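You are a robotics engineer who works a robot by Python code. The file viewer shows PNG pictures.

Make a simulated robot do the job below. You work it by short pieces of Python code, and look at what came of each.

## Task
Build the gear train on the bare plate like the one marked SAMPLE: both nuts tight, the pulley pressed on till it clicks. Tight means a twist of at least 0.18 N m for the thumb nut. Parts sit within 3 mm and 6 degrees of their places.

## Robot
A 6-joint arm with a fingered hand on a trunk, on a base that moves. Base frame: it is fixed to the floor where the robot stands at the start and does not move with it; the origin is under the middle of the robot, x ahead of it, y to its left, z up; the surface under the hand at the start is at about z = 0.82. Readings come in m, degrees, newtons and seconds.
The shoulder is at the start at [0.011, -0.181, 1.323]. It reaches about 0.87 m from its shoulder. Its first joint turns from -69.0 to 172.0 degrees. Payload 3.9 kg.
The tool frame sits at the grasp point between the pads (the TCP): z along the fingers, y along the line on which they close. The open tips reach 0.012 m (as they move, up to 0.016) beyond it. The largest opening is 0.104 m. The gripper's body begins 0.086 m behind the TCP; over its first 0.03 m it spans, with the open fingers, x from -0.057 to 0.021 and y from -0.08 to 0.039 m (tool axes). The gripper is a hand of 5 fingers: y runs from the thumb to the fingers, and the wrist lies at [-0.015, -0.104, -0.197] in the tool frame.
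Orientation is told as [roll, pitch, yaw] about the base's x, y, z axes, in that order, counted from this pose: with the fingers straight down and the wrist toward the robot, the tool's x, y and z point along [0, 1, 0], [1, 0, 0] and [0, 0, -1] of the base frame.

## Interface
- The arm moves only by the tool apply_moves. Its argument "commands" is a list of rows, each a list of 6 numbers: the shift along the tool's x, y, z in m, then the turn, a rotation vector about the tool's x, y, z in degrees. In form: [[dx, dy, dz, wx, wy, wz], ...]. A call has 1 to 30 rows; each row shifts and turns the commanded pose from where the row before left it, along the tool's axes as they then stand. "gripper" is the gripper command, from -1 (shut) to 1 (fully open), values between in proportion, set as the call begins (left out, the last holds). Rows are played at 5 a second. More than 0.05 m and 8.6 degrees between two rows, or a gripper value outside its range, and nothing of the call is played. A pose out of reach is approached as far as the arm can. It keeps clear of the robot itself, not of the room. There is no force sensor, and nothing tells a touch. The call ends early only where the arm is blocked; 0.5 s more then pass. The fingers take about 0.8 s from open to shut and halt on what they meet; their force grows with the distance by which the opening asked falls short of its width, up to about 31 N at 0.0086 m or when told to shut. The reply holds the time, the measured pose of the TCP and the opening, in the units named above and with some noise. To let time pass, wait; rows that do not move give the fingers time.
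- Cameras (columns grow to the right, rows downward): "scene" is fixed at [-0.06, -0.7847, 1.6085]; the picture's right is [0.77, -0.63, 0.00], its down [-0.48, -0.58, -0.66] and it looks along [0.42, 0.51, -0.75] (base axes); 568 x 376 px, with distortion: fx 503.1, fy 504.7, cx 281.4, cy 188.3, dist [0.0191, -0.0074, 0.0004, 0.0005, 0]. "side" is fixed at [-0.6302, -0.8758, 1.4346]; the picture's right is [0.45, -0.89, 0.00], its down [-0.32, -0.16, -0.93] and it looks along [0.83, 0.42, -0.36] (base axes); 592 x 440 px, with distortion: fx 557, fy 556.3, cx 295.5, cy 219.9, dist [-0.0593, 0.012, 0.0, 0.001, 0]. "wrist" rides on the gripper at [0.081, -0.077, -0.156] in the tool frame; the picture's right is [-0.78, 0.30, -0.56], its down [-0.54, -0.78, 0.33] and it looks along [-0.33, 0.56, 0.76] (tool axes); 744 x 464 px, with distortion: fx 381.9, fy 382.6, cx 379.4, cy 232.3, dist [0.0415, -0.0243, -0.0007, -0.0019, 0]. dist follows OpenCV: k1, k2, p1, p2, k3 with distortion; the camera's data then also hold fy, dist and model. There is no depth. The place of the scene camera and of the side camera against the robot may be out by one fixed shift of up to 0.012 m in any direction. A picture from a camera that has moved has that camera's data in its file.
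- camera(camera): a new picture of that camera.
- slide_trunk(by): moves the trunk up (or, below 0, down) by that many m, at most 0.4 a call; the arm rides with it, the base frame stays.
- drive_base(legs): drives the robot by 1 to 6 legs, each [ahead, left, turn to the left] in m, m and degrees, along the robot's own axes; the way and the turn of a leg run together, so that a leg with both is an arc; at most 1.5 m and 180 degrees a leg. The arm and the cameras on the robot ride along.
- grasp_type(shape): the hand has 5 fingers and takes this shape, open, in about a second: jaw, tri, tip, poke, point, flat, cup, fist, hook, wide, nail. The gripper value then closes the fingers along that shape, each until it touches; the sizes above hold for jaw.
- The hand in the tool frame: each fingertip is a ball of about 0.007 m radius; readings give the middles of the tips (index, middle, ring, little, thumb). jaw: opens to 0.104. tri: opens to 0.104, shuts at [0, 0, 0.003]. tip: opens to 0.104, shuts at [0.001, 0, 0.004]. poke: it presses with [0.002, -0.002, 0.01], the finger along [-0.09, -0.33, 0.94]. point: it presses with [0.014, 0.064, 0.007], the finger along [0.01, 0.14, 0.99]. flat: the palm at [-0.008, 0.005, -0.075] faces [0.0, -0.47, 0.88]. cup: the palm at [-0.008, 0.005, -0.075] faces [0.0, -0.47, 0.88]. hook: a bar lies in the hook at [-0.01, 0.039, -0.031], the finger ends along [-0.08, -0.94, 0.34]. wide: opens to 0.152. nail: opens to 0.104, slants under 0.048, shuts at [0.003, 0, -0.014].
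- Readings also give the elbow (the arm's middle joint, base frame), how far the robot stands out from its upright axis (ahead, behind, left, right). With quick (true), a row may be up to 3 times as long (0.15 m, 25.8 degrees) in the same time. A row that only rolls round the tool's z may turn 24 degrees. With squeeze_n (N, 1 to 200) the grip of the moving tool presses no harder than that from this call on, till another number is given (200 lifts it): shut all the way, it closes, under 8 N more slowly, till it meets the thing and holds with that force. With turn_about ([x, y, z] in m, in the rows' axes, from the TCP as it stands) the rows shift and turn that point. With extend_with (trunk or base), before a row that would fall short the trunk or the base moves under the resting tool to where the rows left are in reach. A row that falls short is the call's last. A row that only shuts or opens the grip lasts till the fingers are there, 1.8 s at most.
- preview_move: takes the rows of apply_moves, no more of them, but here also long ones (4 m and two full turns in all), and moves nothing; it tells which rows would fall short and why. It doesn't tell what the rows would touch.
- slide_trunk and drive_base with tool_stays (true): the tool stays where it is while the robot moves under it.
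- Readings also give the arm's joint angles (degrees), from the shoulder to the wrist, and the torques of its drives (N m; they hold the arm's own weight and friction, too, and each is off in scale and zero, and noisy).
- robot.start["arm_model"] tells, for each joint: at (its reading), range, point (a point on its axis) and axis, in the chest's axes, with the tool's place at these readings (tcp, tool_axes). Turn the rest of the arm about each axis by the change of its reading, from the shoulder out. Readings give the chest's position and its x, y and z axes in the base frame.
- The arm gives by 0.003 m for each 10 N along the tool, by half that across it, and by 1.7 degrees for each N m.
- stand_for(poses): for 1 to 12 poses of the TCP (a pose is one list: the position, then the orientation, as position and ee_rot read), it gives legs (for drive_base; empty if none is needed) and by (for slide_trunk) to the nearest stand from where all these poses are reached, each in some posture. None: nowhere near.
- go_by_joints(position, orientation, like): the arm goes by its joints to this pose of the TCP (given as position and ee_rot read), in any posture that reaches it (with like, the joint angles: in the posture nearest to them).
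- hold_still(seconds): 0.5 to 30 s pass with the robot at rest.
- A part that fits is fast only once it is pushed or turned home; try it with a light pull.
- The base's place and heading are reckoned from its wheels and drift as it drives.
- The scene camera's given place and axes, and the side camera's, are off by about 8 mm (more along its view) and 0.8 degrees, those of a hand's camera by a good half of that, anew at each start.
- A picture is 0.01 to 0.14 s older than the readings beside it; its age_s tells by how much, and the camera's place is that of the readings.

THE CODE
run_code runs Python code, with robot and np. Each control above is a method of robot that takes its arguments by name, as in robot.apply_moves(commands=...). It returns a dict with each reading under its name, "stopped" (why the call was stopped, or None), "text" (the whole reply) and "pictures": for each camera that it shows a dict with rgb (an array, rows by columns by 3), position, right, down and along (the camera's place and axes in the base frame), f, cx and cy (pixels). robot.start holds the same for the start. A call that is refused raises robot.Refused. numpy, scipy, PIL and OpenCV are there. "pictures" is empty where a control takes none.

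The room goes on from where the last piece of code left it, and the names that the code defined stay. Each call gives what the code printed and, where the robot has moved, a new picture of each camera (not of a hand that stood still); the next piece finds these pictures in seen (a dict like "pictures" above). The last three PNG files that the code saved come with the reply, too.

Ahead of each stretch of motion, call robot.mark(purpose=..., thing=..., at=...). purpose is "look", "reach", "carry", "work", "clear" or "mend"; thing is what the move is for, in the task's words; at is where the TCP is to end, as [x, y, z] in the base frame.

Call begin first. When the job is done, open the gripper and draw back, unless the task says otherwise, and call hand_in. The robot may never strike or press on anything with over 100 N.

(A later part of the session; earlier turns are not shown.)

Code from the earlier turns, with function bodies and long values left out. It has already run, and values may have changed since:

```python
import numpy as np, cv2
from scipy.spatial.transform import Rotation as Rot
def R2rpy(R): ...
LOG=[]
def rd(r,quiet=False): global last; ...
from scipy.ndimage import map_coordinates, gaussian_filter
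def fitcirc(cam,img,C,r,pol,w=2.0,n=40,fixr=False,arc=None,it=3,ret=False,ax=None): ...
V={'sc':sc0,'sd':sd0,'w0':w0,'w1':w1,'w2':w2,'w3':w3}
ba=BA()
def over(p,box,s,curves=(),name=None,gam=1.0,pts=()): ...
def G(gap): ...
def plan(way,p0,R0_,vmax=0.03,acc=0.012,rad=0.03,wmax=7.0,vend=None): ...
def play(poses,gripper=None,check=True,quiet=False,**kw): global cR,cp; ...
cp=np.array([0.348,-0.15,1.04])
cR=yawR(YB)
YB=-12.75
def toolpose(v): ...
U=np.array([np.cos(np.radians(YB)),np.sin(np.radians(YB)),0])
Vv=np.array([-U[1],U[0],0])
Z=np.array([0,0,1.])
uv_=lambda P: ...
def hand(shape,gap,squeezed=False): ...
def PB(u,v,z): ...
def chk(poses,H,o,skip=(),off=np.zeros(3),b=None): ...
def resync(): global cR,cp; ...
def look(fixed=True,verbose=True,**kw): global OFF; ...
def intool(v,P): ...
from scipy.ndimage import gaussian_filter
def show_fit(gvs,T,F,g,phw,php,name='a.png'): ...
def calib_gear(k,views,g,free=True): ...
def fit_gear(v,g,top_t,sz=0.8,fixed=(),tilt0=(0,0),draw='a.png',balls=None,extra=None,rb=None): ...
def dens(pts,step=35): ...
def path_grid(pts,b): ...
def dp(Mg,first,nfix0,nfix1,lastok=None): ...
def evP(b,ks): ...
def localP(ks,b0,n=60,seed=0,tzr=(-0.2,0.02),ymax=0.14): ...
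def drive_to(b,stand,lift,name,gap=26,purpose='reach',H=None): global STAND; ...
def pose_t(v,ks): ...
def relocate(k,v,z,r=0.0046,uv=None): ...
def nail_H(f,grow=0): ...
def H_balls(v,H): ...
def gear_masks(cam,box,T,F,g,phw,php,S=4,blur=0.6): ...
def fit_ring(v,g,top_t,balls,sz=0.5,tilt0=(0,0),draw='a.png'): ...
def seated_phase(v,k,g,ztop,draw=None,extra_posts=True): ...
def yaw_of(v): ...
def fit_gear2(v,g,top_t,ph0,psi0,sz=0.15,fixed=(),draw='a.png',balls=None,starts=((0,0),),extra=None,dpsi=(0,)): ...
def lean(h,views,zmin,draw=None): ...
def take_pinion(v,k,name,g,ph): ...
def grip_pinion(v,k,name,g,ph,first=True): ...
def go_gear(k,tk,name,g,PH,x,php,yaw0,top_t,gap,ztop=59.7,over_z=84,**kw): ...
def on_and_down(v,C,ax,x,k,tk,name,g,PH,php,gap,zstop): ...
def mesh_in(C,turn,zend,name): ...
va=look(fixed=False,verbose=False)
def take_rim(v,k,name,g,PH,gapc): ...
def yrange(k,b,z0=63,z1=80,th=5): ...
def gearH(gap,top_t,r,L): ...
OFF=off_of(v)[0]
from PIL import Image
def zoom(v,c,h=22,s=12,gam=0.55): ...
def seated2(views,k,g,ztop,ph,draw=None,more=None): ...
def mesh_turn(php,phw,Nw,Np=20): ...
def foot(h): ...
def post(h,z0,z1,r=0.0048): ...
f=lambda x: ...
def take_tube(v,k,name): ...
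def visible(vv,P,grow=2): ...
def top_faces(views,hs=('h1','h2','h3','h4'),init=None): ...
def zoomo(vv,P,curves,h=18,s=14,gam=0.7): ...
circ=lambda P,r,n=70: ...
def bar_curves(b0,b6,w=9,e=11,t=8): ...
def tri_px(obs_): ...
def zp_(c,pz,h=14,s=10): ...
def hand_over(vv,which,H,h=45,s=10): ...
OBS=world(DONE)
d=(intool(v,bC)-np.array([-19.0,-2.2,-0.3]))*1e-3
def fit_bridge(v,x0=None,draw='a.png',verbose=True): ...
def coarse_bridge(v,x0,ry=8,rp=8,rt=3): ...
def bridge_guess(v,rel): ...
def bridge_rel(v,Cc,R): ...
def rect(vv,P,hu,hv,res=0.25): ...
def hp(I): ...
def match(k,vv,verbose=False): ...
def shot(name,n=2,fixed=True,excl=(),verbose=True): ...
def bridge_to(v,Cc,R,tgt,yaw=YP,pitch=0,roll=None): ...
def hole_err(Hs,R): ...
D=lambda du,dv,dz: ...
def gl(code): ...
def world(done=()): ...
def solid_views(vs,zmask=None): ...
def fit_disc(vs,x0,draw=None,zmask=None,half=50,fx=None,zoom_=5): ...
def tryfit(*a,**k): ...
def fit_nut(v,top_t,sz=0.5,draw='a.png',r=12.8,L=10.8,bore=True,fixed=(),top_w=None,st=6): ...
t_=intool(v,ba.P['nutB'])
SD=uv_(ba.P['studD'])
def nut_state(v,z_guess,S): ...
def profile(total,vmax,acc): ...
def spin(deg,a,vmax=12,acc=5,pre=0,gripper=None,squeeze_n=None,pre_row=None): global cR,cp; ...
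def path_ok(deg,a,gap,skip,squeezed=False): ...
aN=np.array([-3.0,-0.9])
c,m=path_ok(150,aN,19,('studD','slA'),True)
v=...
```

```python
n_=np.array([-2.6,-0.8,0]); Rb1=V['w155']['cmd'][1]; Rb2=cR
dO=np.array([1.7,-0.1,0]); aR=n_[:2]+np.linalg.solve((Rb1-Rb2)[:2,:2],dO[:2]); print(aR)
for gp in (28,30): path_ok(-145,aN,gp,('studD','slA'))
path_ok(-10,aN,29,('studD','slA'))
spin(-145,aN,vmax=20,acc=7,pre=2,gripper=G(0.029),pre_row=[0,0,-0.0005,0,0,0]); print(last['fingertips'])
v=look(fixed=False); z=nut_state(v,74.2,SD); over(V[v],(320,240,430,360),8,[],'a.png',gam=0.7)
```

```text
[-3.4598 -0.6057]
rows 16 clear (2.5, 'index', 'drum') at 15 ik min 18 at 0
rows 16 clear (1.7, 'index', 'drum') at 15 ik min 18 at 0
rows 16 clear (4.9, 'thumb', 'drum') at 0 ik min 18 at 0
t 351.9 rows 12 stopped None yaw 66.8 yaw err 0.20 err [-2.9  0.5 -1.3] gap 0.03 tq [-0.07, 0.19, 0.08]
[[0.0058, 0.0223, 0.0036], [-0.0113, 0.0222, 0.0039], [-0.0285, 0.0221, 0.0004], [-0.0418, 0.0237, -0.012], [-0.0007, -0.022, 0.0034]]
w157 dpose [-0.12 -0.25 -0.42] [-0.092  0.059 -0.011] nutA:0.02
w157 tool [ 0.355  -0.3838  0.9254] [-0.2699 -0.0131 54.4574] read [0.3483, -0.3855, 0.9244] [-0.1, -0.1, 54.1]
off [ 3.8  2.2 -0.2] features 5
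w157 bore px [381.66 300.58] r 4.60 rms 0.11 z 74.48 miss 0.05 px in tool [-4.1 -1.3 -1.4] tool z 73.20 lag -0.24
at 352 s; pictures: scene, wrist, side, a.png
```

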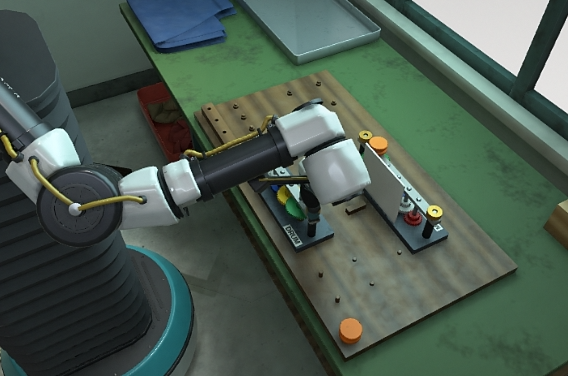

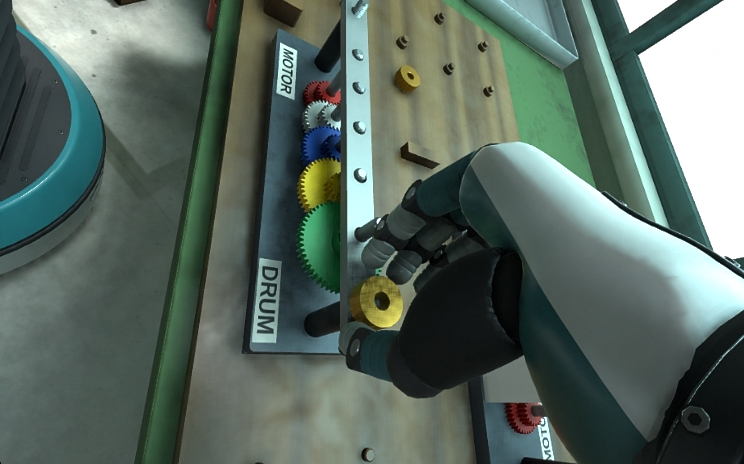

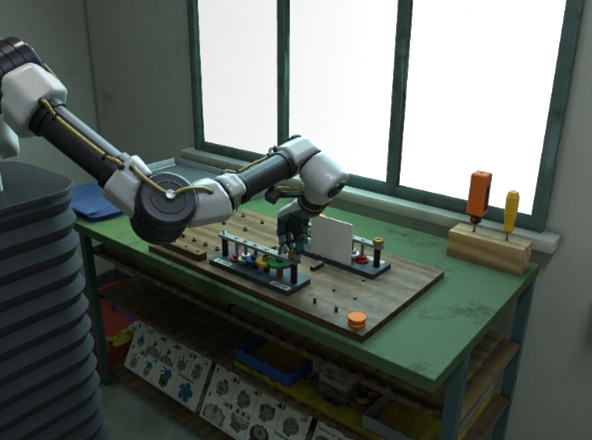

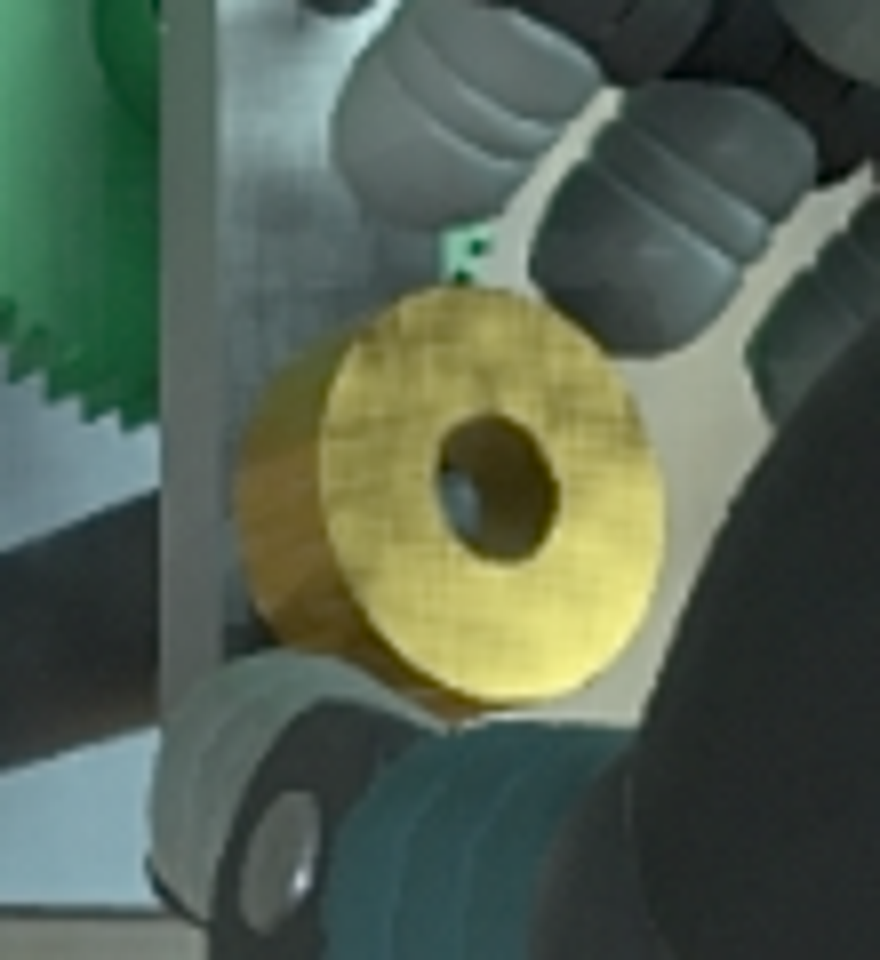

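```python
def spin(deg,a,vmax=12,acc=5,pre=(),gripper=None,squeeze_n=None,post=()):
    global cp,cR
    a=np.array([a[0],a[1],0])*1e-3; rows=[[float(t)*1e-3 for t in s]+[0.,0.,0.] for s in pre]
    rows+=[[0,0,0,0,0,float(w)] for w in profile(deg,vmax,acc)] if deg else []
    rows+=[[float(t)*1e-3 for t in s]+[0.,0.,0.] for s in post]
    kw=dict(commands=rows,turn_about=[float(t) for t in a])
    if gripper is not None: kw['gripper']=gripper
    if squeeze_n is not None: kw['squeeze_n']=squeeze_n
    r=robot.apply_moves(**kw); rd(r,True)
    if r['stopped']: print('STOPPED',r['stopped']); resync(); return r
    for w in rows:
        c_=cp+cR@a+cR@np.array(w[:3]); cR=cR@Rot.from_rotvec(w[3:],degrees=True).as_matrix(); cp=c_-cR@a
    e=np.array(last['position'])-cp; ye=(last['ee_rot'][2]-R2rpy(cR)[2]+180)%360-180
    print('t %.1f rows %d yaw %.1f yaw err %.2f err'%(last['time_s'],len(rows),last['ee_rot'][2]-YB,ye),np.round(e*1e3,1),'gap',last['finger_gap'],'tq',last['joint torques'][4:])
    return r
def nut_tex(v,S,z,h=12.5):
    return rect(v,PB(S[0],S[1],z),h,h,0.2)
def nut_turn(v1,z1,v2,z2,S):
    """clockwise turn of the nut between two pictures, by its top's texture"""
    rr=np.arange(5.8,11.8,0.25); th=np.radians(np.arange(0,360,0.5)); pol=[]
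    for vv,z_ in ((v1,z1),(v2,z2)):
        cam=ba.cam(vv); o=fitcirc(cam,V[vv],PB(S[0],S[1],z_),0.0045,1,w=2.5,n=32); P=o[4] if o else PB(S[0],S[1],z_)
        G_=P+(rr[:,None,None]*(np.cos(th)[:,None]*U+np.sin(th)[:,None]*Vv))*1e-3; p=cam.proj(G_.reshape(-1,3))
        g=np.log(V[vv]['rgb'].astype(float)[...,:2].mean(2)+5); g=gaussian_filter(g,0.6)-gaussian_filter(g,2.5)
        I=map_coordinates(g,p[:,::-1].T,order=3).reshape(len(rr),-1); I-=I.mean(1,keepdims=True); pol.append(np.clip(I,-2.5*I.std(),2.5*I.std()))
    cc=np.fft.irfft((np.fft.rfft(pol[0],axis=1)*np.conj(np.fft.rfft(pol[1],axis=1))).sum(0),720)/np.sqrt((pol[0]**2).sum()*(pol[1]**2).sum())
    i=int(cc.argmax()); c2=cc.copy(); c2[np.arange(i-30,i+31)%720]=-1
    return i*0.5,round(float(cc[i]),2),round(float(c2.max()),2)
print(nut_turn('w155',74.68,'w157',74.48,SD),nut_turn('w155',74.68,'w156',74.2,SD),nut_turn('w156',74.2,'w157',74.48,SD))
aR=np.array([-3.3,-0.7]); hist=[('w157',74.48)]
spin(150,aR,vmax=14,acc=5,pre=[(-0.9,-0.4,-0.6),(0,0,0),(0,0,0),(0,0,1.0)],gripper=G(0.014),squeeze_n=8); print(last['fingertips'])
v=look(fixed=False,verbose=False); nut_state(v,74,SD)
spin(-150,aR,vmax=20,acc=7,pre=[(0,0,-0.4),(0,0,0)],gripper=G(0.0285))
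v=look(fixed=False,verbose=False); z=nut_state(v,74,SD); print(nut_turn(*hist[-1],v,z,SD)); hist.append((v,z)); over(V[v],(320,240,430,360),8,[],'a.png',gam=0.7)
```

```text
(181.5, 0.19, 0.14) (292.0, 0.14, 0.14) (10.0, 0.22, 0.18)
t 355.7 rows 17 yaw -83.5 yaw err -0.20 err [-1.1  0.1  0.4] gap 0.0169 tq [-1.81, -0.27, -0.02]
[[0.0058, 0.0152, 0.0036], [-0.0111, 0.0153, 0.0036], [-0.0279, 0.0114, -0.0001], [-0.0426, 0.0138, -0.0119], [0.0007, -0.0189, 0.002]]
w158 tool [ 0.3602 -0.3879  0.9266] [  0.3657  -0.3648 -96.0734] read [0.356, -0.3903, 0.9257] [0.3, -0.3, -96.3]
off [3.1 2.4 1.3] features 2
w158 bore px [377.63 298.28] r 4.46 rms 0.34 z 73.62 miss 0.16 px in tool [-2.7 -0.4  0.6] tool z 74.30 lag 1.31
t 359.1 rows 12 yaw 66.8 yaw err 0.20 err [-2.1  1.1  0.3] gap 0.0274 tq [-0.04, 0.15, -0.02]
w159 tool [ 0.356  -0.3844  0.9251] [-0.4739  0.1513 54.3159] read [0.3496, -0.3857, 0.926] [-0.5, 0.3, 54.1]
off [ 4.3  2.4 -0.6] features 6
w159 bore px [379.37 299.72] r 4.61 rms 0.12 z 73.70 miss 0.06 px in tool [-3.  -1.4 -1. ] tool z 72.80 lag -0.61
(358.5, 0.45, 0.35)
at 359 s; pictures: scene, wrist, side, a.png
```

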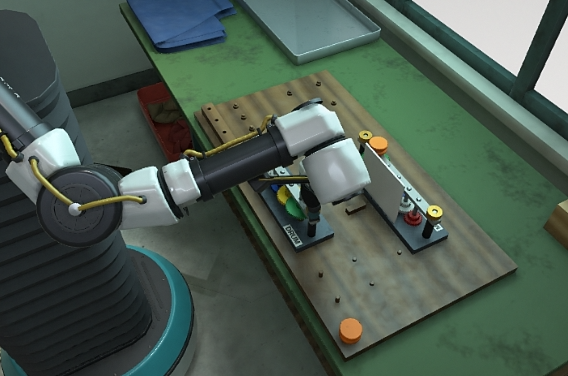

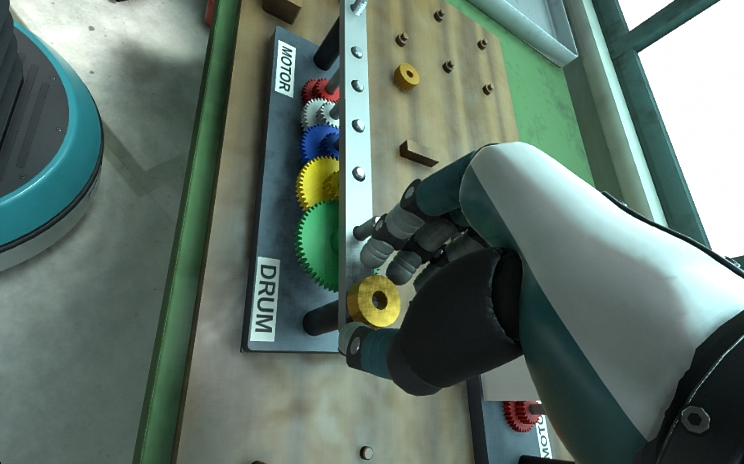

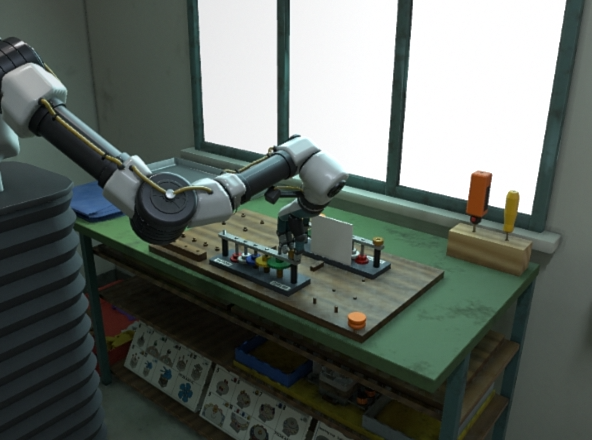

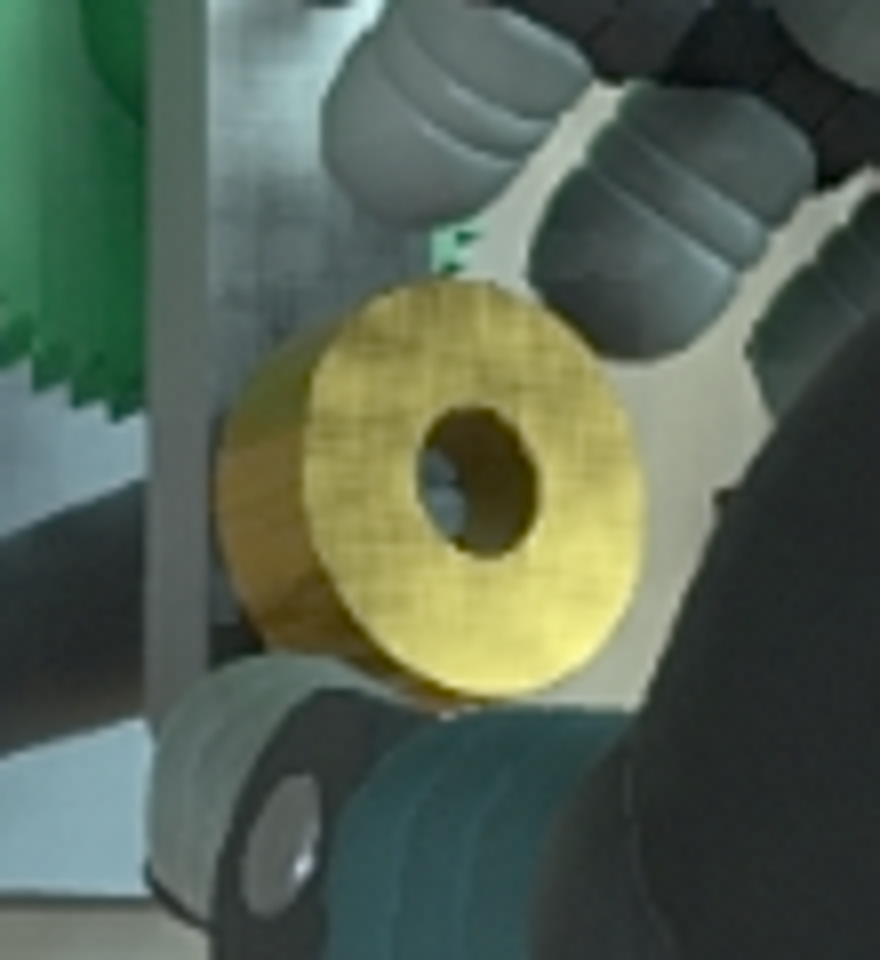

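```python
def stroke(v,z,S,deg=150,sq=8,ask=0.014,want=(-3.1,-1.0,-0.6),push=0.5,vmax=15,back=True,opengap=0.0285,a=None,zmin=70.0):
    a=aR if a is None else a
    t_=intool(v,PB(S[0],S[1],z)); d=np.clip(t_-np.array(want),-1.5,1.5); d[:2]*=0.6
    tz=uv_(toolpose(v)[0])[2]; d[2]=min(d[2],tz-zmin); push=min(push,max(0,tz-d[2]-zmin))
    robot.mark(purpose='work',thing='thumb nut',at=[float(t) for t in cp])
    r=spin(deg,a,vmax=vmax,acc=5,pre=[tuple(d),(0,0,0),(0,0,push)],gripper=G(ask),squeeze_n=sq)
    if r['stopped'] or not back: return None,None
    r=spin(-deg,a,vmax=21,acc=7,pre=[(0,0,0),(0,0,0)],gripper=G(opengap))
    v=look(fixed=False,verbose=False); z=nut_state(v,z-0.5,S); hist.append((v,z)); return v,z
for i in range(3):
    v,z=stroke(v,z,SD)
    if v is None or z is None or z<71.2: break
over(V[v],(320,240,430,360),8,[],'a.png',gam=0.7); print(hist)
```

```text
t 362.8 rows 15 yaw -83.2 yaw err 0.20 err [ 0.2  0.2 -0.1] gap 0.019 tq [-2.34, 0.38, 0.05]
t 366.5 rows 12 yaw 66.5 yaw err -0.10 err [-3.2 -1.4  0.1] gap 0.0273 tq [-0.08, 0.24, 0.05]
w160 tool [ 0.3554 -0.3852  0.9263] [-0.3444 -0.1292 54.1893] read [0.3483, -0.3884, 0.9257] [-0.2, -0.2, 53.8]
off [3.9 1.7 0.7] features 6
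w160 bore px [378.02 298.35] r 4.60 rms 0.12 z 73.28 miss 0.22 px in tool [-2.9 -0.3  0.7] tool z 74.00 lag 0.72
t 369.7 rows 15 yaw -83.2 yaw err 0.10 err [-1.9  1.   0.1] gap 0.0195 tq [-1.79, -0.32, 0.0]
t 373.4 rows 12 yaw 66.8 yaw err 0.20 err [-0.6  0.9  0.4] gap 0.0279 tq [-0.03, 0.23, 0.02]
w161 tool [ 0.3561 -0.384   0.924 ] [-0.3326 -0.1895 54.4908] read [0.351, -0.3857, 0.9242] [-0.3, -0.2, 54.1]
off [4.5 2.6 0.2] features 6
w161 bore px [379.38 300.49] r 4.59 rms 0.09 z 72.74 miss 0.11 px in tool [-3.1 -1.8 -1.1] tool z 71.70 lag 0.24
t 377.5 rows 15 yaw -83.7 yaw err -0.30 err [-2.5  0.7  0.8] gap 0.0187 tq [-1.67, -0.3, -0.07]
t 381.0 rows 12 yaw 67.0 yaw err 0.30 err [-0.8 -0.9 -0.5] gap 0.0281 tq [0.01, 0.09, 0.04]
w162 tool [ 0.3562 -0.3848  0.9236] [-0.2993  0.186  54.6286] read [0.3505, -0.3879, 0.9233] [-0.4, 0.2, 54.2]
off [ 4.8  2.1 -0.1] features 8
w162 bore px [378.86 298.86] r 4.60 rms 0.13 z 72.30 miss 0.03 px in tool [-2.5 -1.2 -1. ] tool z 71.40 lag -0.13
[('w157', 74.48), ('w159', np.float64(73.69999999999847)), ('w160', np.float64(73.27999999999686)), ('w161', np.float64(72.73999999999528)), ('w162', np.float64(72.29999999999367))]
at 381 s; pictures: scene, wrist, side, a.png
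```

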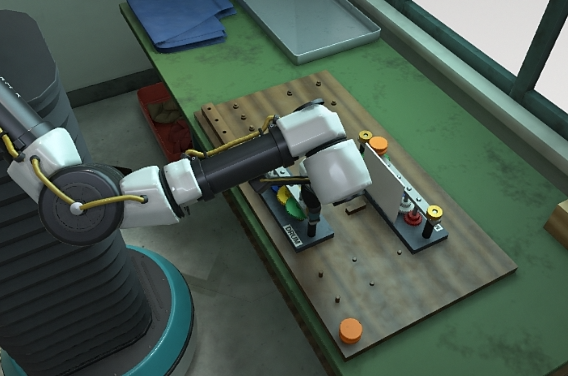

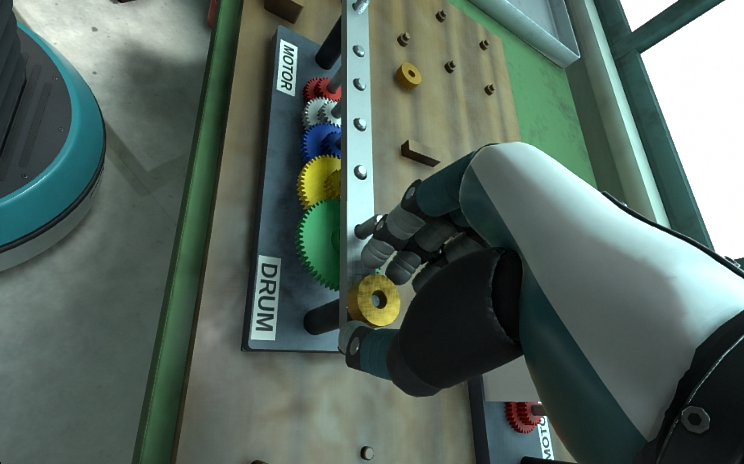

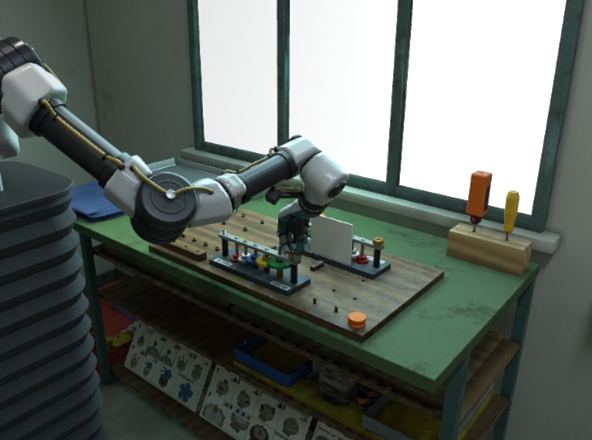

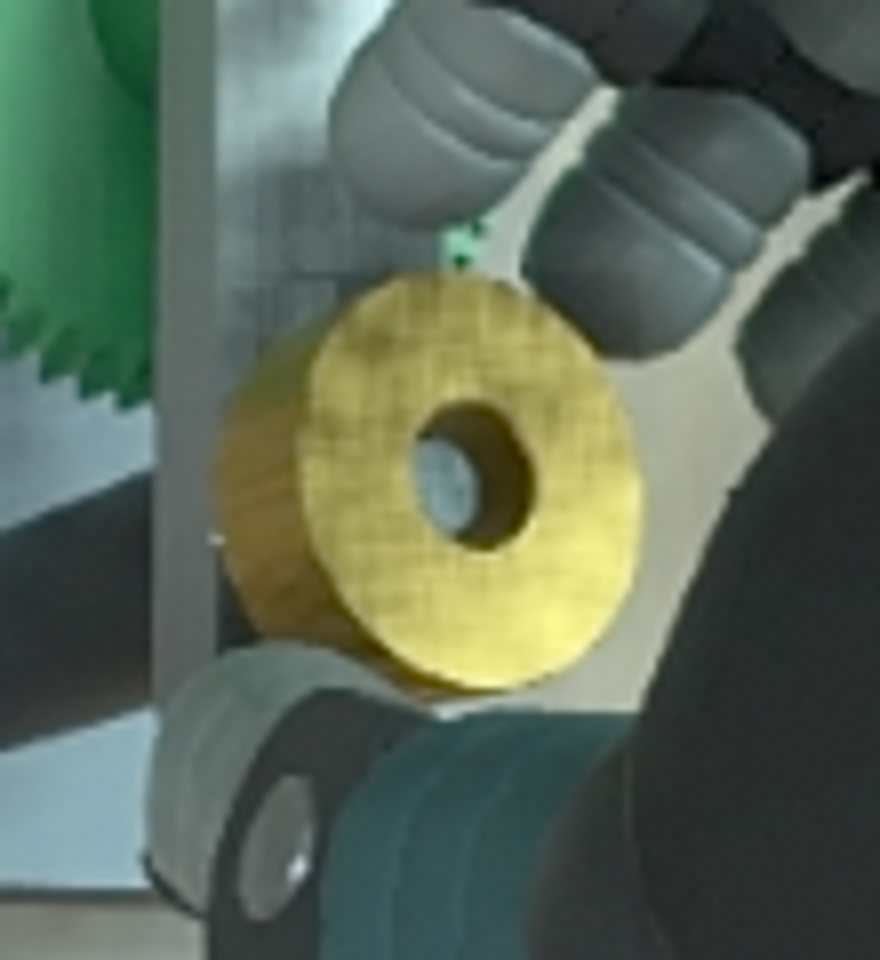

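```python
for i in range(2):
    v,z=stroke(v,z,SD,push=0.3,want=(-3.1,-1.0,-0.4))
    if v is None or z is None or z<71.2: break
over(V[v],(320,240,430,360),8,[],'a.png',gam=0.7); print(hist)
```

```text
t 384.8 rows 15 yaw -83.3 yaw err -0.00 err [-2.9  2.  -0.3] gap 0.0195 tq [-1.86, 0.18, 0.05]
t 388.3 rows 12 yaw 67.0 yaw err 0.30 err [-1.7 -1.  -0.2] gap 0.0277 tq [0.03, 0.31, 0.0]
w163 tool [ 0.3554 -0.3846  0.9248] [-0.4264  0.0068 54.4287] read [0.3493, -0.3878, 0.9239] [-0.4, 0.0, 54.2]
off [4.4 2.2 0.7] features 8
w163 bore px [378.33 299.54] r 4.62 rms 0.13 z 71.84 miss 0.12 px in tool [-3.2 -0.8  0.5] tool z 72.50 lag 0.70
t 392.3 rows 15 yaw -83.3 yaw err -0.00 err [-1.2  0.3  0.2] gap 0.0192 tq [-2.07, -0.35, -0.08]
t 395.8 rows 12 yaw 67.0 yaw err 0.30 err [-2.9 -1.   0. ] gap 0.0262 tq [0.09, 0.06, 0.02]
no features
w164 tool [ 0.3555 -0.3843  0.9232] [-0.0609 -0.0701 54.5568] read [0.3482, -0.3878, 0.9229] [-0.3, -0.3, 54.2]
off [4.4 2.5 0.3] features 4
w164 bore px [379.99 299.53] r 4.61 rms 0.10 z 71.74 miss 0.23 px in tool [-3.3 -1.2 -0.9] tool z 71.00 lag 0.35
[('w157', 74.48), ('w159', np.float64(73.69999999999847)), ('w160', np.float64(73.27999999999686)), ('w161', np.float64(72.73999999999528)), ('w162', np.float64(72.29999999999367)), ('w163', np.float64(71.83999999999493)), ('w164', np.float64(71.73999999999624))]
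at 396 s; pictures: scene, wrist, side, a.png
```

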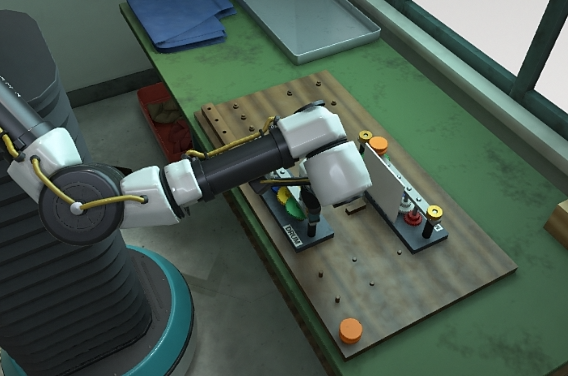

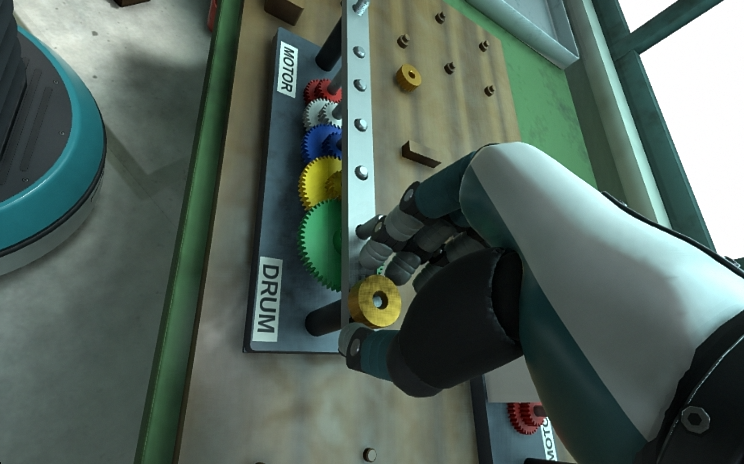

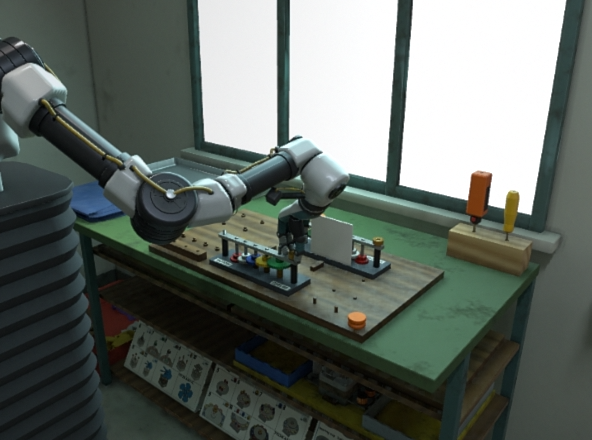

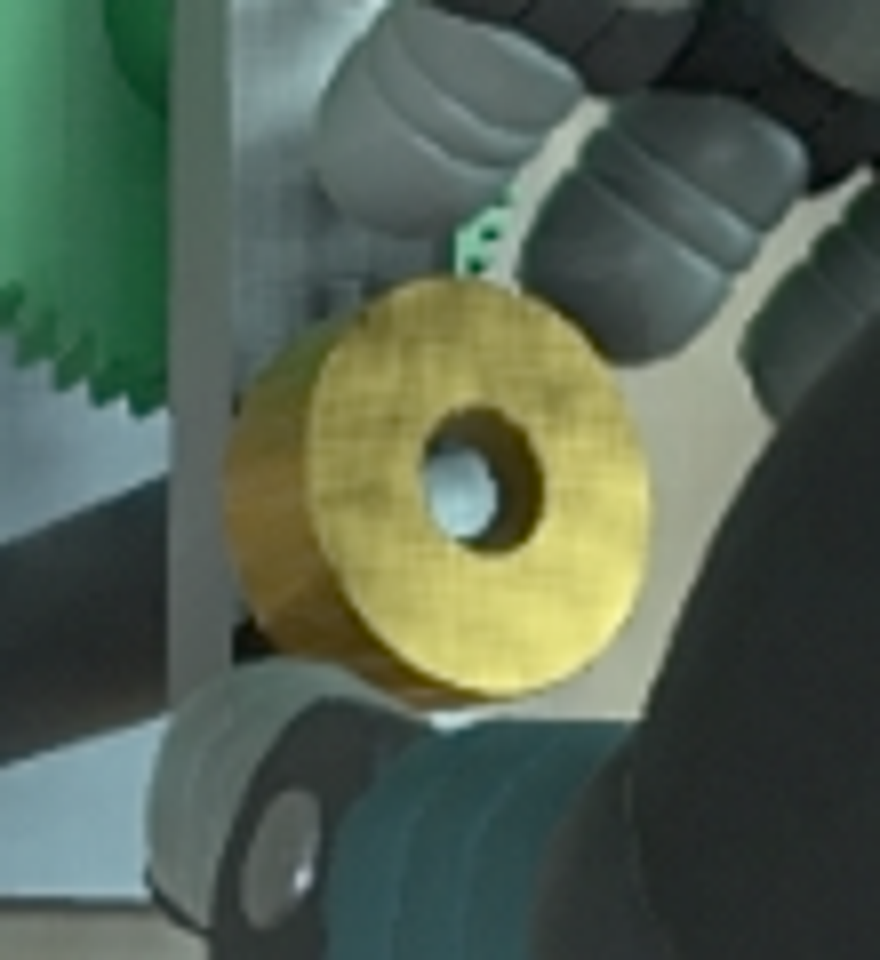

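```python
def recess(vv,S,z,rs=3.1):
    cam=ba.cam(vv); o=fitcirc(cam,V[vv],PB(S[0],S[1],z),0.0045,1,w=2.5,n=32); P=o[4]
    g=V[vv]['rgb'].astype(float)[...,2]; vd=P-cam.t; a0=np.arctan2(vd@Vv,vd@U); an=a0+np.radians(np.linspace(-45,45,19))
    dirs=np.cos(an)[:,None]*U+np.sin(an)[:,None]*Vv; ds=np.arange(1,8,0.02); sc=[]
    for d in ds:
        pi=cam.proj(P-d*1e-3*Z+dirs*(rs-0.35)*1e-3); po=cam.proj(P-d*1e-3*Z+dirs*(rs+0.35)*1e-3)
        sc.append((map_coordinates(g,pi[:,::-1].T,order=3)-map_coordinates(g,po[:,::-1].T,order=3)).mean())
    sc=gaussian_filter(np.array(sc),5); return round(float(ds[sc.argmax()]),2),round(float(sc.max()))
for vv,z_ in hist: print(vv,round(z_,2),recess(vv,SD,z_))
for vv in ('w119','w120','w147','w143','w110'): 
    try: print('sample',vv,recess(vv,(186.6,39.1),70.4))
    except Exception as e: print(e)
```

```text
w157 74.48 (6.54, 26)
w159 73.7 (6.12, 26)
w160 73.28 (5.6, 56)
w161 72.74 (5.04, 32)
w162 72.3 (4.38, 65)
w163 71.84 (3.9, 76)
w164 71.74 (3.3, 92)
sample w119 (2.14, 96)
sample w120 (2.26, 62)
sample w147 (2.24, 44)
sample w143 (2.22, 67)
sample w110 (2.3, 49)
at 396 s; pictures: none, as the robot has not moved
```

```python
v,z=stroke(v,71.4,SD,push=0.0,want=(-3.1,-1.0,-0.5),sq=12,ask=0.013); print(recess(v,SD,z))
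over(V[v],(320,240,430,360),8,[],'a.png',gam=0.7)
```

```text
t 399.7 rows 15 yaw -83.5 yaw err -0.20 err [-0.5  0.2 -0.6] gap 0.0176 tq [-2.16, -0.18, 0.0]
t 403.4 rows 12 yaw 66.7 yaw err -0.00 err [-2.7  0.7 -1.4] gap 0.0272 tq [0.08, 0.02, 0.0]
w165 tool [ 0.3552 -0.3842  0.9233] [-0.3489  0.1107 54.2626] read [0.3484, -0.3863, 0.9216] [-0.4, 0.1, 53.9]
off [4.  2.8 0.3] features 7
w165 bore px [379.21 300.41] r 4.62 rms 0.14 z 70.60 miss 0.03 px in tool [-3.7 -1.1  0.3] tool z 71.10 lag 0.35
(2.82, 91)
at 403 s; pictures: scene, wrist, side, a.png
```

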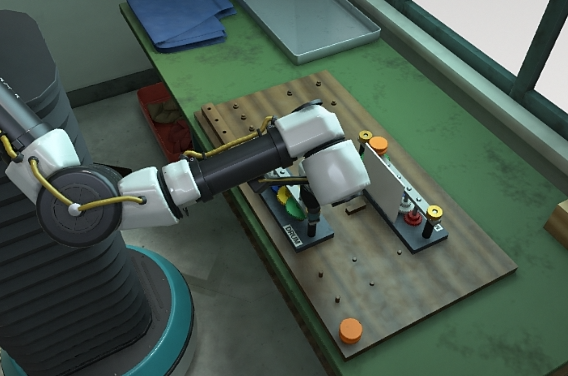

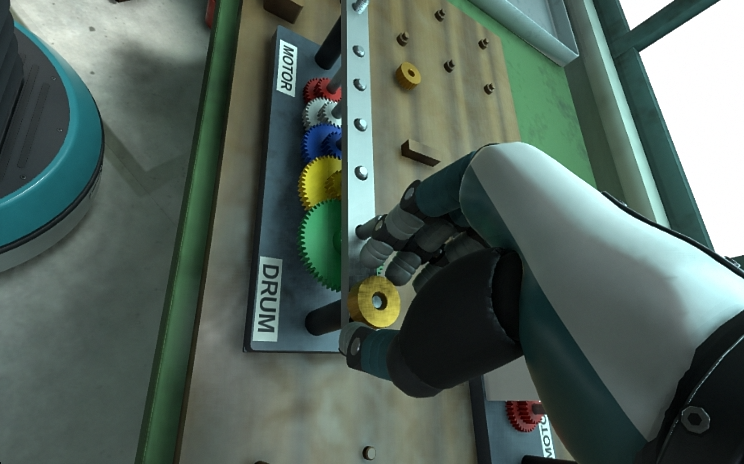

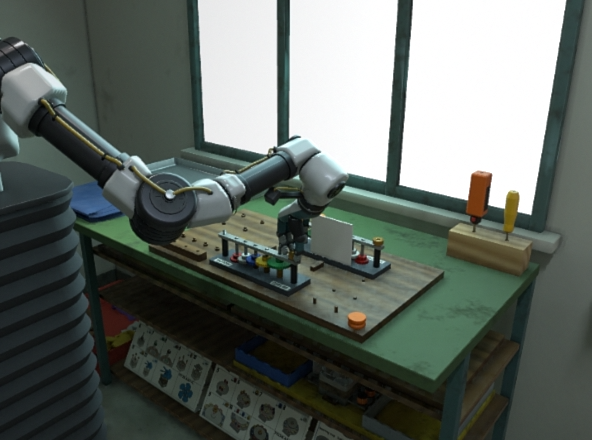

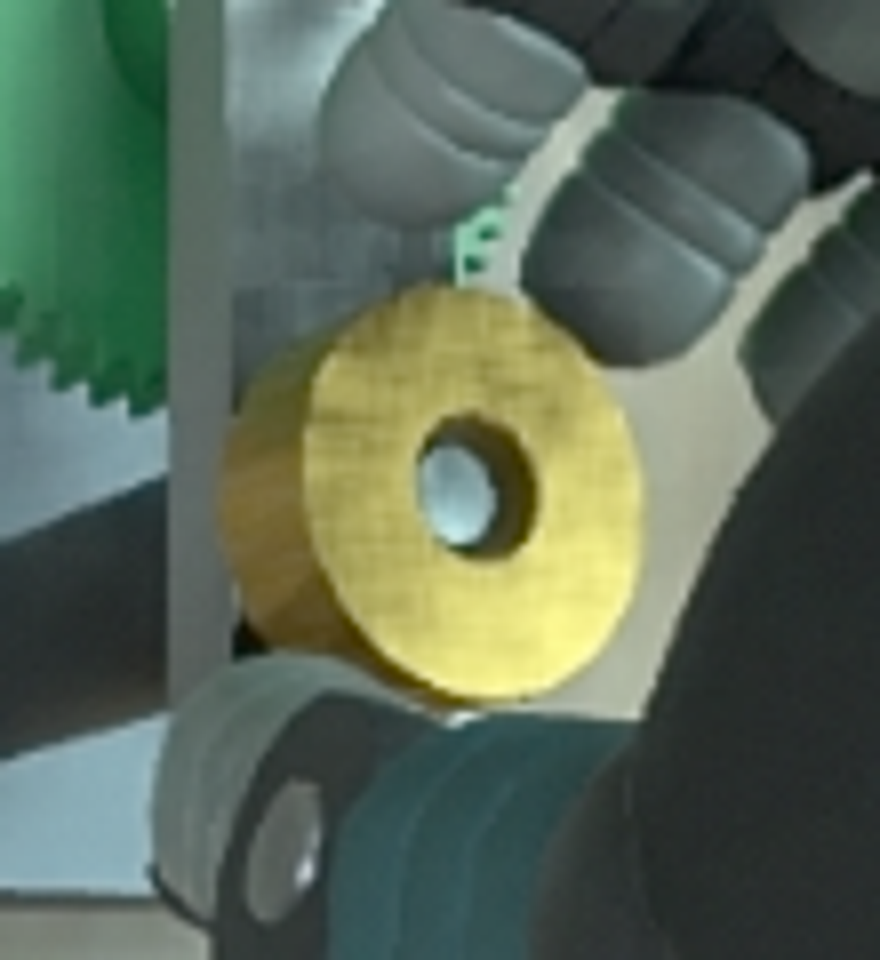

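```python
def tq(n=12):
    T_=[];P_=[]
    for i in range(n):
        r=robot.camera(camera='side'); T_.append(r['joint torques']); P_.append(r['ee_rot'])
    print('   tq',np.round(np.mean(T_,0),2),'sd7 %.2f'%np.std(np.array(T_)[:,6]),'yaw err %.2f'%((np.mean(P_,0)[2]-R2rpy(cR)[2]+180)%360-180)); return np.mean(T_,0)
tq()
t_=intool(v,PB(SD[0],SD[1],70.8)); d=np.clip(t_-np.array([-3.1,-1.0,-0.5]),-1,1); d[:2]*=0.6; print(d)
robot.mark(purpose='work',thing='thumb nut',at=[float(t) for t in cp])
spin(90,aR,vmax=12,acc=5,pre=[tuple(d),(0,0,0),(0,0,0)],gripper=G(0.011),squeeze_n=20); print(last['fingertips']); tq()
v=look(fixed=False,verbose=False); nut_state(v,70.5,SD); print(recess(v,SD,70.5)); va=v
spin(60,aR,vmax=10,acc=5); print(last['fingertips']); tq()
v=look(fixed=False,verbose=False); nut_state(v,70.5,SD); print(recess(v,SD,70.5))
Image.fromarray(np.hstack([zoom(vv,(378,298),48,8,0.7) for vv in (va,v)])).save('a.png')
```

```text
Traceback (most recent call last):
  File "code243", line 6, in <module>
    tq()
    ~~^^
  File "code243", line 4, in tq
    r=robot.camera(camera='side'); T_.append(r['joint torques']); P_.append(r['ee_rot'])
                                             ~^^^^^^^^^^^^^^^^^
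KeyError: 'joint torques'
at 403 s; pictures: none, as the robot has not moved
```

```python
r=robot.camera(camera='side'); print(list(r.keys()), r['text'][:400])
r=robot.preview_move(commands=[[0,0,0,0,0,0]]); print(list(r.keys()), r['text'][:400])
```

```text
['stopped', 'text', 'taken', 'pictures'] taken
['stopped', 'text', 'every row is in reach', 'fingertips at the last pose, as now bent (base frame)', 'pictures'] every row is in reach
fingertips at the last pose, as now bent (base frame): [[0.357, -0.367, 0.919], [0.371, -0.377, 0.919], [0.384, -0.386, 0.923], [0.398, -0.394, 0.935], [0.336, -0.406, 0.92]]
at 403 s; pictures: scene, wrist, side
```

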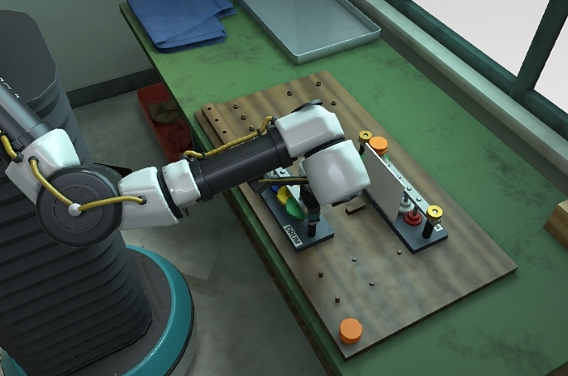

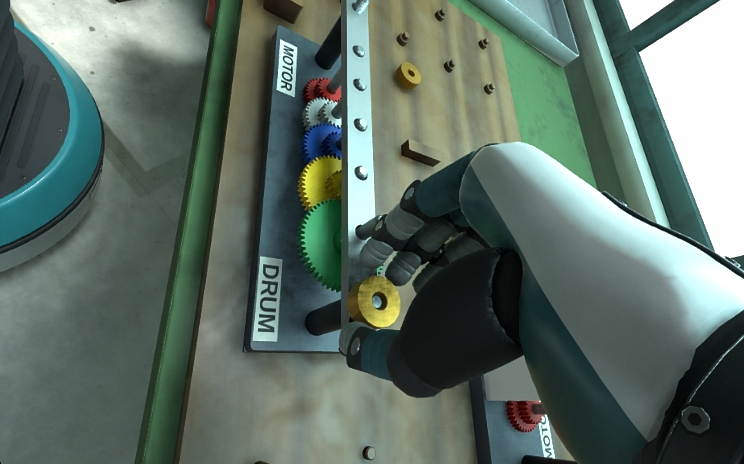

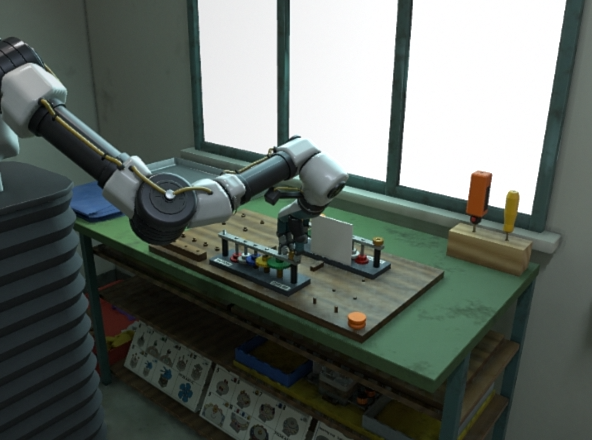

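```python
t_=intool(v,PB(SD[0],SD[1],70.8)); d=np.clip(t_-np.array([-3.1,-1.0,-0.5]),-1,1); d[:2]*=0.6; print(d)
robot.mark(purpose='work',thing='thumb nut',at=[float(t) for t in cp])
spin(95,aR,vmax=12,acc=5,pre=[tuple(d),(0,0,0),(0,0,0)],gripper=G(0.011),squeeze_n=20); print(last['fingertips'],last['joint torques'])
v=look(fixed=False,verbose=False); nut_state(v,70.5,SD); print(recess(v,SD,70.5)); va=v
if abs(last['joint torques'][6])<0.25:
    spin(55,aR,vmax=10,acc=5); print(last['fingertips'],last['joint torques'])
    v=look(fixed=False,verbose=False); nut_state(v,70.5,SD); print(recess(v,SD,70.5))
Image.fromarray(np.hstack([zoom(vv,(378,298),48,8,0.7) for vv in (va,v)])).save('a.png')
```

```text
[-0.36 -0.06  0.6 ]
t 406.8 rows 13 yaw -28.4 yaw err -0.00 err [-2.3  1.2  0.5] gap 0.0164 tq [-1.91, 0.69, 0.0]
[[0.0059, 0.0149, 0.0038], [-0.011, 0.0151, 0.0036], [-0.0264, 0.0111, 0.0002], [-0.042, 0.0136, -0.0121], [-0.0009, -0.0174, 0.0028]] [8.67, 10.25, 0.54, 5.65, -1.91, 0.69, 0.0]
w166 tool [ 0.3595 -0.3848  0.9221] [  0.2195  -0.6417 -40.7635] read [0.354, -0.3865, 0.9229] [0.2, -0.7, -41.1]
off [ 3.1  2.9 -0.2] features 4
w166 bore px [379.53 297.32] r 4.40 rms 0.23 z 69.98 miss 0.23 px in tool [-3.1  0.  -0.3] tool z 69.90 lag -0.24
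(2.16, 60)
t 408.5 rows 7 yaw -83.2 yaw err 0.20 err [-1.2  0.8 -0. ] gap 0.017 tq [-2.51, 0.2, 0.11]
[[0.0074, 0.0148, 0.0041], [-0.0111, 0.0169, 0.0027], [-0.0264, 0.0111, 0.0002], [-0.042, 0.0136, -0.0121], [-0.0009, -0.0174, 0.0028]] [11.42, 9.4, -0.03, 6.53, -2.51, 0.2, 0.11]
w167 tool [ 0.3607 -0.3877  0.9218] [  0.6403  -0.0528 -95.4994] read [0.3556, -0.39, 0.9224] [0.5, -0.1, -95.9]
off [ 3.9  3.1 -0.6] features 2
w167 bore px [379.92 297.98] r 4.50 rms 0.26 z 69.68 miss 0.10 px in tool [-3.3 -0.2 -0.4] tool z 69.50 lag -0.63
(2.02, 77)
at 408 s; pictures: scene, wrist, side, a.png
```

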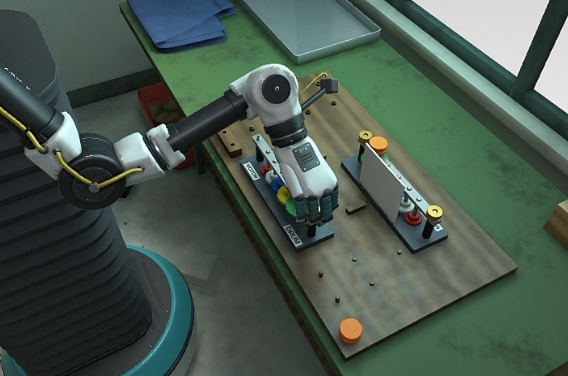

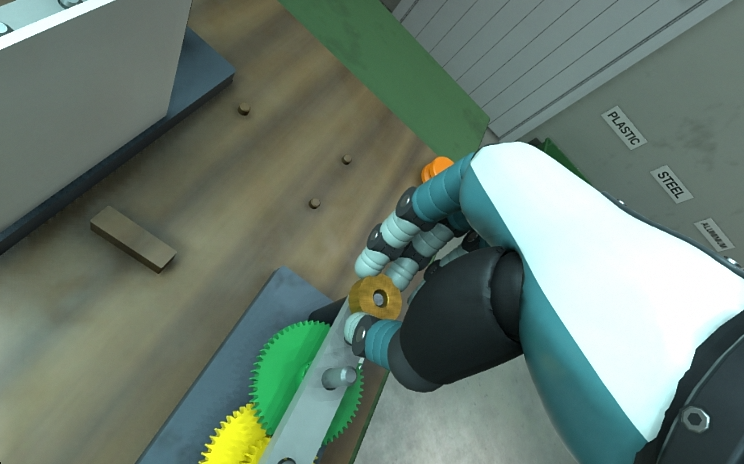

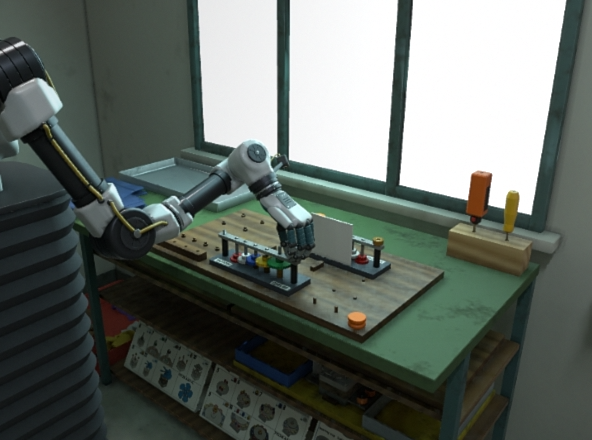

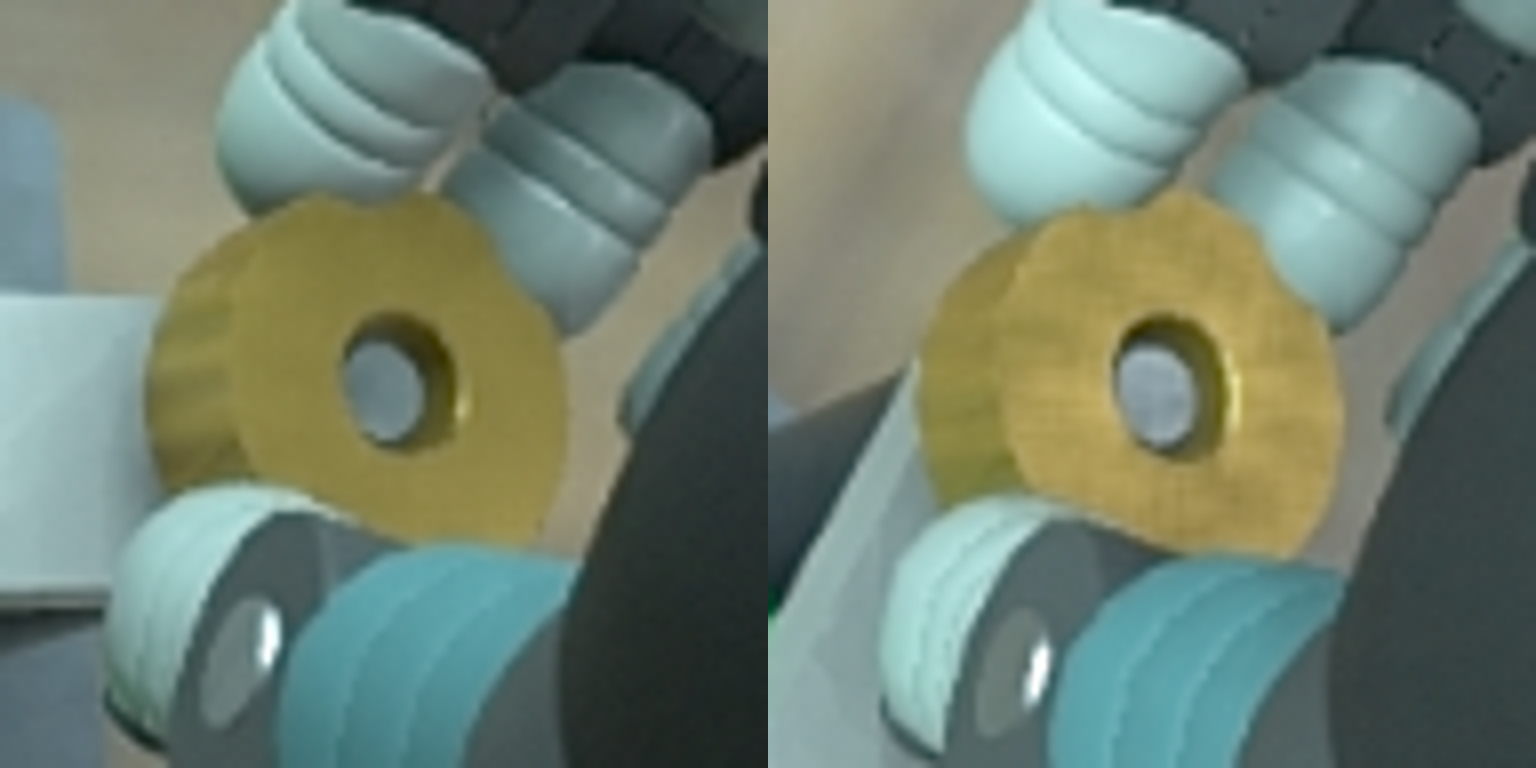

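```python
def tqs(n=3):
    T_=[last['joint torques']]
    for i in range(n): rd(robot.hold_still(seconds=0.5),True); T_.append(last['joint torques'])
    print(np.array(T_)[:,4:].tolist(),np.round(np.mean(T_,0),2)); return np.mean(T_,0)
t_hold=tqs(3); print(last['fingertips'],last['joint angles'])
print(len(LOG),LOG[-1].keys() if hasattr(LOG[-1],'keys') else type(LOG[-1]))
for e in LOG[-30:]:
    print(e['time_s'],round(e['ee_rot'][2]-YB),e['finger_gap'],e['joint torques'])
```

```text
[[-2.51, 0.2, 0.11], [-2.61, 0.26, 0.01], [-2.47, 0.23, 0.06], [-2.45, 0.36, 0.06]] [11.49  9.2   0.39  6.69 -2.51  0.26  0.06]
[[0.0074, 0.0148, 0.0041], [-0.0111, 0.0169, 0.0027], [-0.0264, 0.0111, 0.0002], [-0.042, 0.0136, -0.0121], [-0.0009, -0.0174, 0.0028]] [17.9, 16.7, 0.0, 88.1, -20.9, -98.7, 76.5]
218 dict_keys(['stopped', 'text', 'time_s', 'position', 'ee_rot', 'finger_gap', 'shape', 'fingertips', 'joint angles', 'joint torques', 'elbow', 'trunk travel left (down, up)', 'robot x, y, heading', 'stands out', 'chest position', 'chest axes'])
328.1 7 0.0303 [7.88, 6.06, 0.49, 7.32, -0.74, 0.77, -0.01]
332.6 -41 0.0331 [13.52, 10.86, 0.38, 6.67, -0.83, 0.66, 0.02]
333.8 -40 0.0331 [12.83, 9.89, 0.31, 5.99, -1.02, 0.74, -0.03]
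335.4 -41 0.0186 [13.47, 10.68, 0.23, 7.33, -1.0, 0.72, 0.01]
336.6 -41 0.0189 [13.02, 11.05, -0.12, 6.46, -0.96, 0.71, -0.03]
342.2 71 0.019 [11.41, 11.19, 0.84, 5.95, 0.01, 0.12, 0.0]
343.2 72 0.019 [11.23, 11.22, 0.36, 5.67, 0.16, 0.23, 0.02]
344.0 72 0.019 [11.43, 11.94, 0.08, 5.4, -0.16, 0.02, -0.09]
344.7 72 0.0193 [9.19, 10.66, 0.66, 4.37, -0.13, -0.31, 0.01]
348.3 -78 0.0165 [8.63, 5.95, 0.65, 5.66, -1.03, -0.39, -0.18]
351.9 67 0.03 [10.72, 11.47, 0.59, 5.46, -0.07, 0.19, 0.08]
355.7 -84 0.0169 [10.46, 6.28, 0.76, 6.46, -1.81, -0.27, -0.02]
359.1 67 0.0274 [10.13, 11.6, 0.27, 5.65, -0.04, 0.15, -0.02]
362.8 -83 0.019 [11.58, 8.22, 0.22, 7.07, -2.34, 0.38, 0.05]
366.5 67 0.0273 [10.14, 10.71, 0.36, 4.88, -0.08, 0.24, 0.05]
369.7 -83 0.0195 [10.2, 6.52, 0.15, 6.34, -1.79, -0.32, 0.0]
373.4 67 0.0279 [10.98, 11.26, 0.99, 5.42, -0.03, 0.23, 0.02]
377.5 -84 0.0187 [10.7, 5.96, 0.06, 5.67, -1.67, -0.3, -0.07]
381.0 67 0.0281 [10.39, 11.5, 0.47, 5.73, 0.01, 0.09, 0.04]
384.8 -83 0.0195 [11.54, 7.51, 0.64, 7.09, -1.86, 0.18, 0.05]
388.3 67 0.0277 [9.84, 12.45, 0.47, 5.76, 0.03, 0.31, 0.0]
392.3 -83 0.0192 [10.93, 7.56, 0.33, 6.52, -2.07, -0.35, -0.08]
395.8 67 0.0262 [10.69, 11.5, 0.71, 5.21, 0.09, 0.06, 0.02]
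399.7 -84 0.0176 [11.22, 7.19, 0.64, 6.19, -2.16, -0.18, 0.0]
403.4 67 0.0272 [10.85, 11.44, 0.12, 5.68, 0.08, 0.02, 0.0]
406.8 -28 0.0164 [8.67, 10.25, 0.54, 5.65, -1.91, 0.69, 0.0]
408.5 -83 0.017 [11.42, 9.4, -0.03, 6.53, -2.51, 0.2, 0.11]
409.0 -83 0.017 [11.47, 9.53, 0.78, 6.75, -2.61, 0.26, 0.01]
409.5 -83 0.0169 [11.56, 9.29, 0.33, 6.43, -2.47, 0.23, 0.06]
410.0 -83 0.0169 [11.52, 8.57, 0.47, 7.06, -2.45, 0.36, 0.06]
at 410 s; pictures: scene, wrist, side
```

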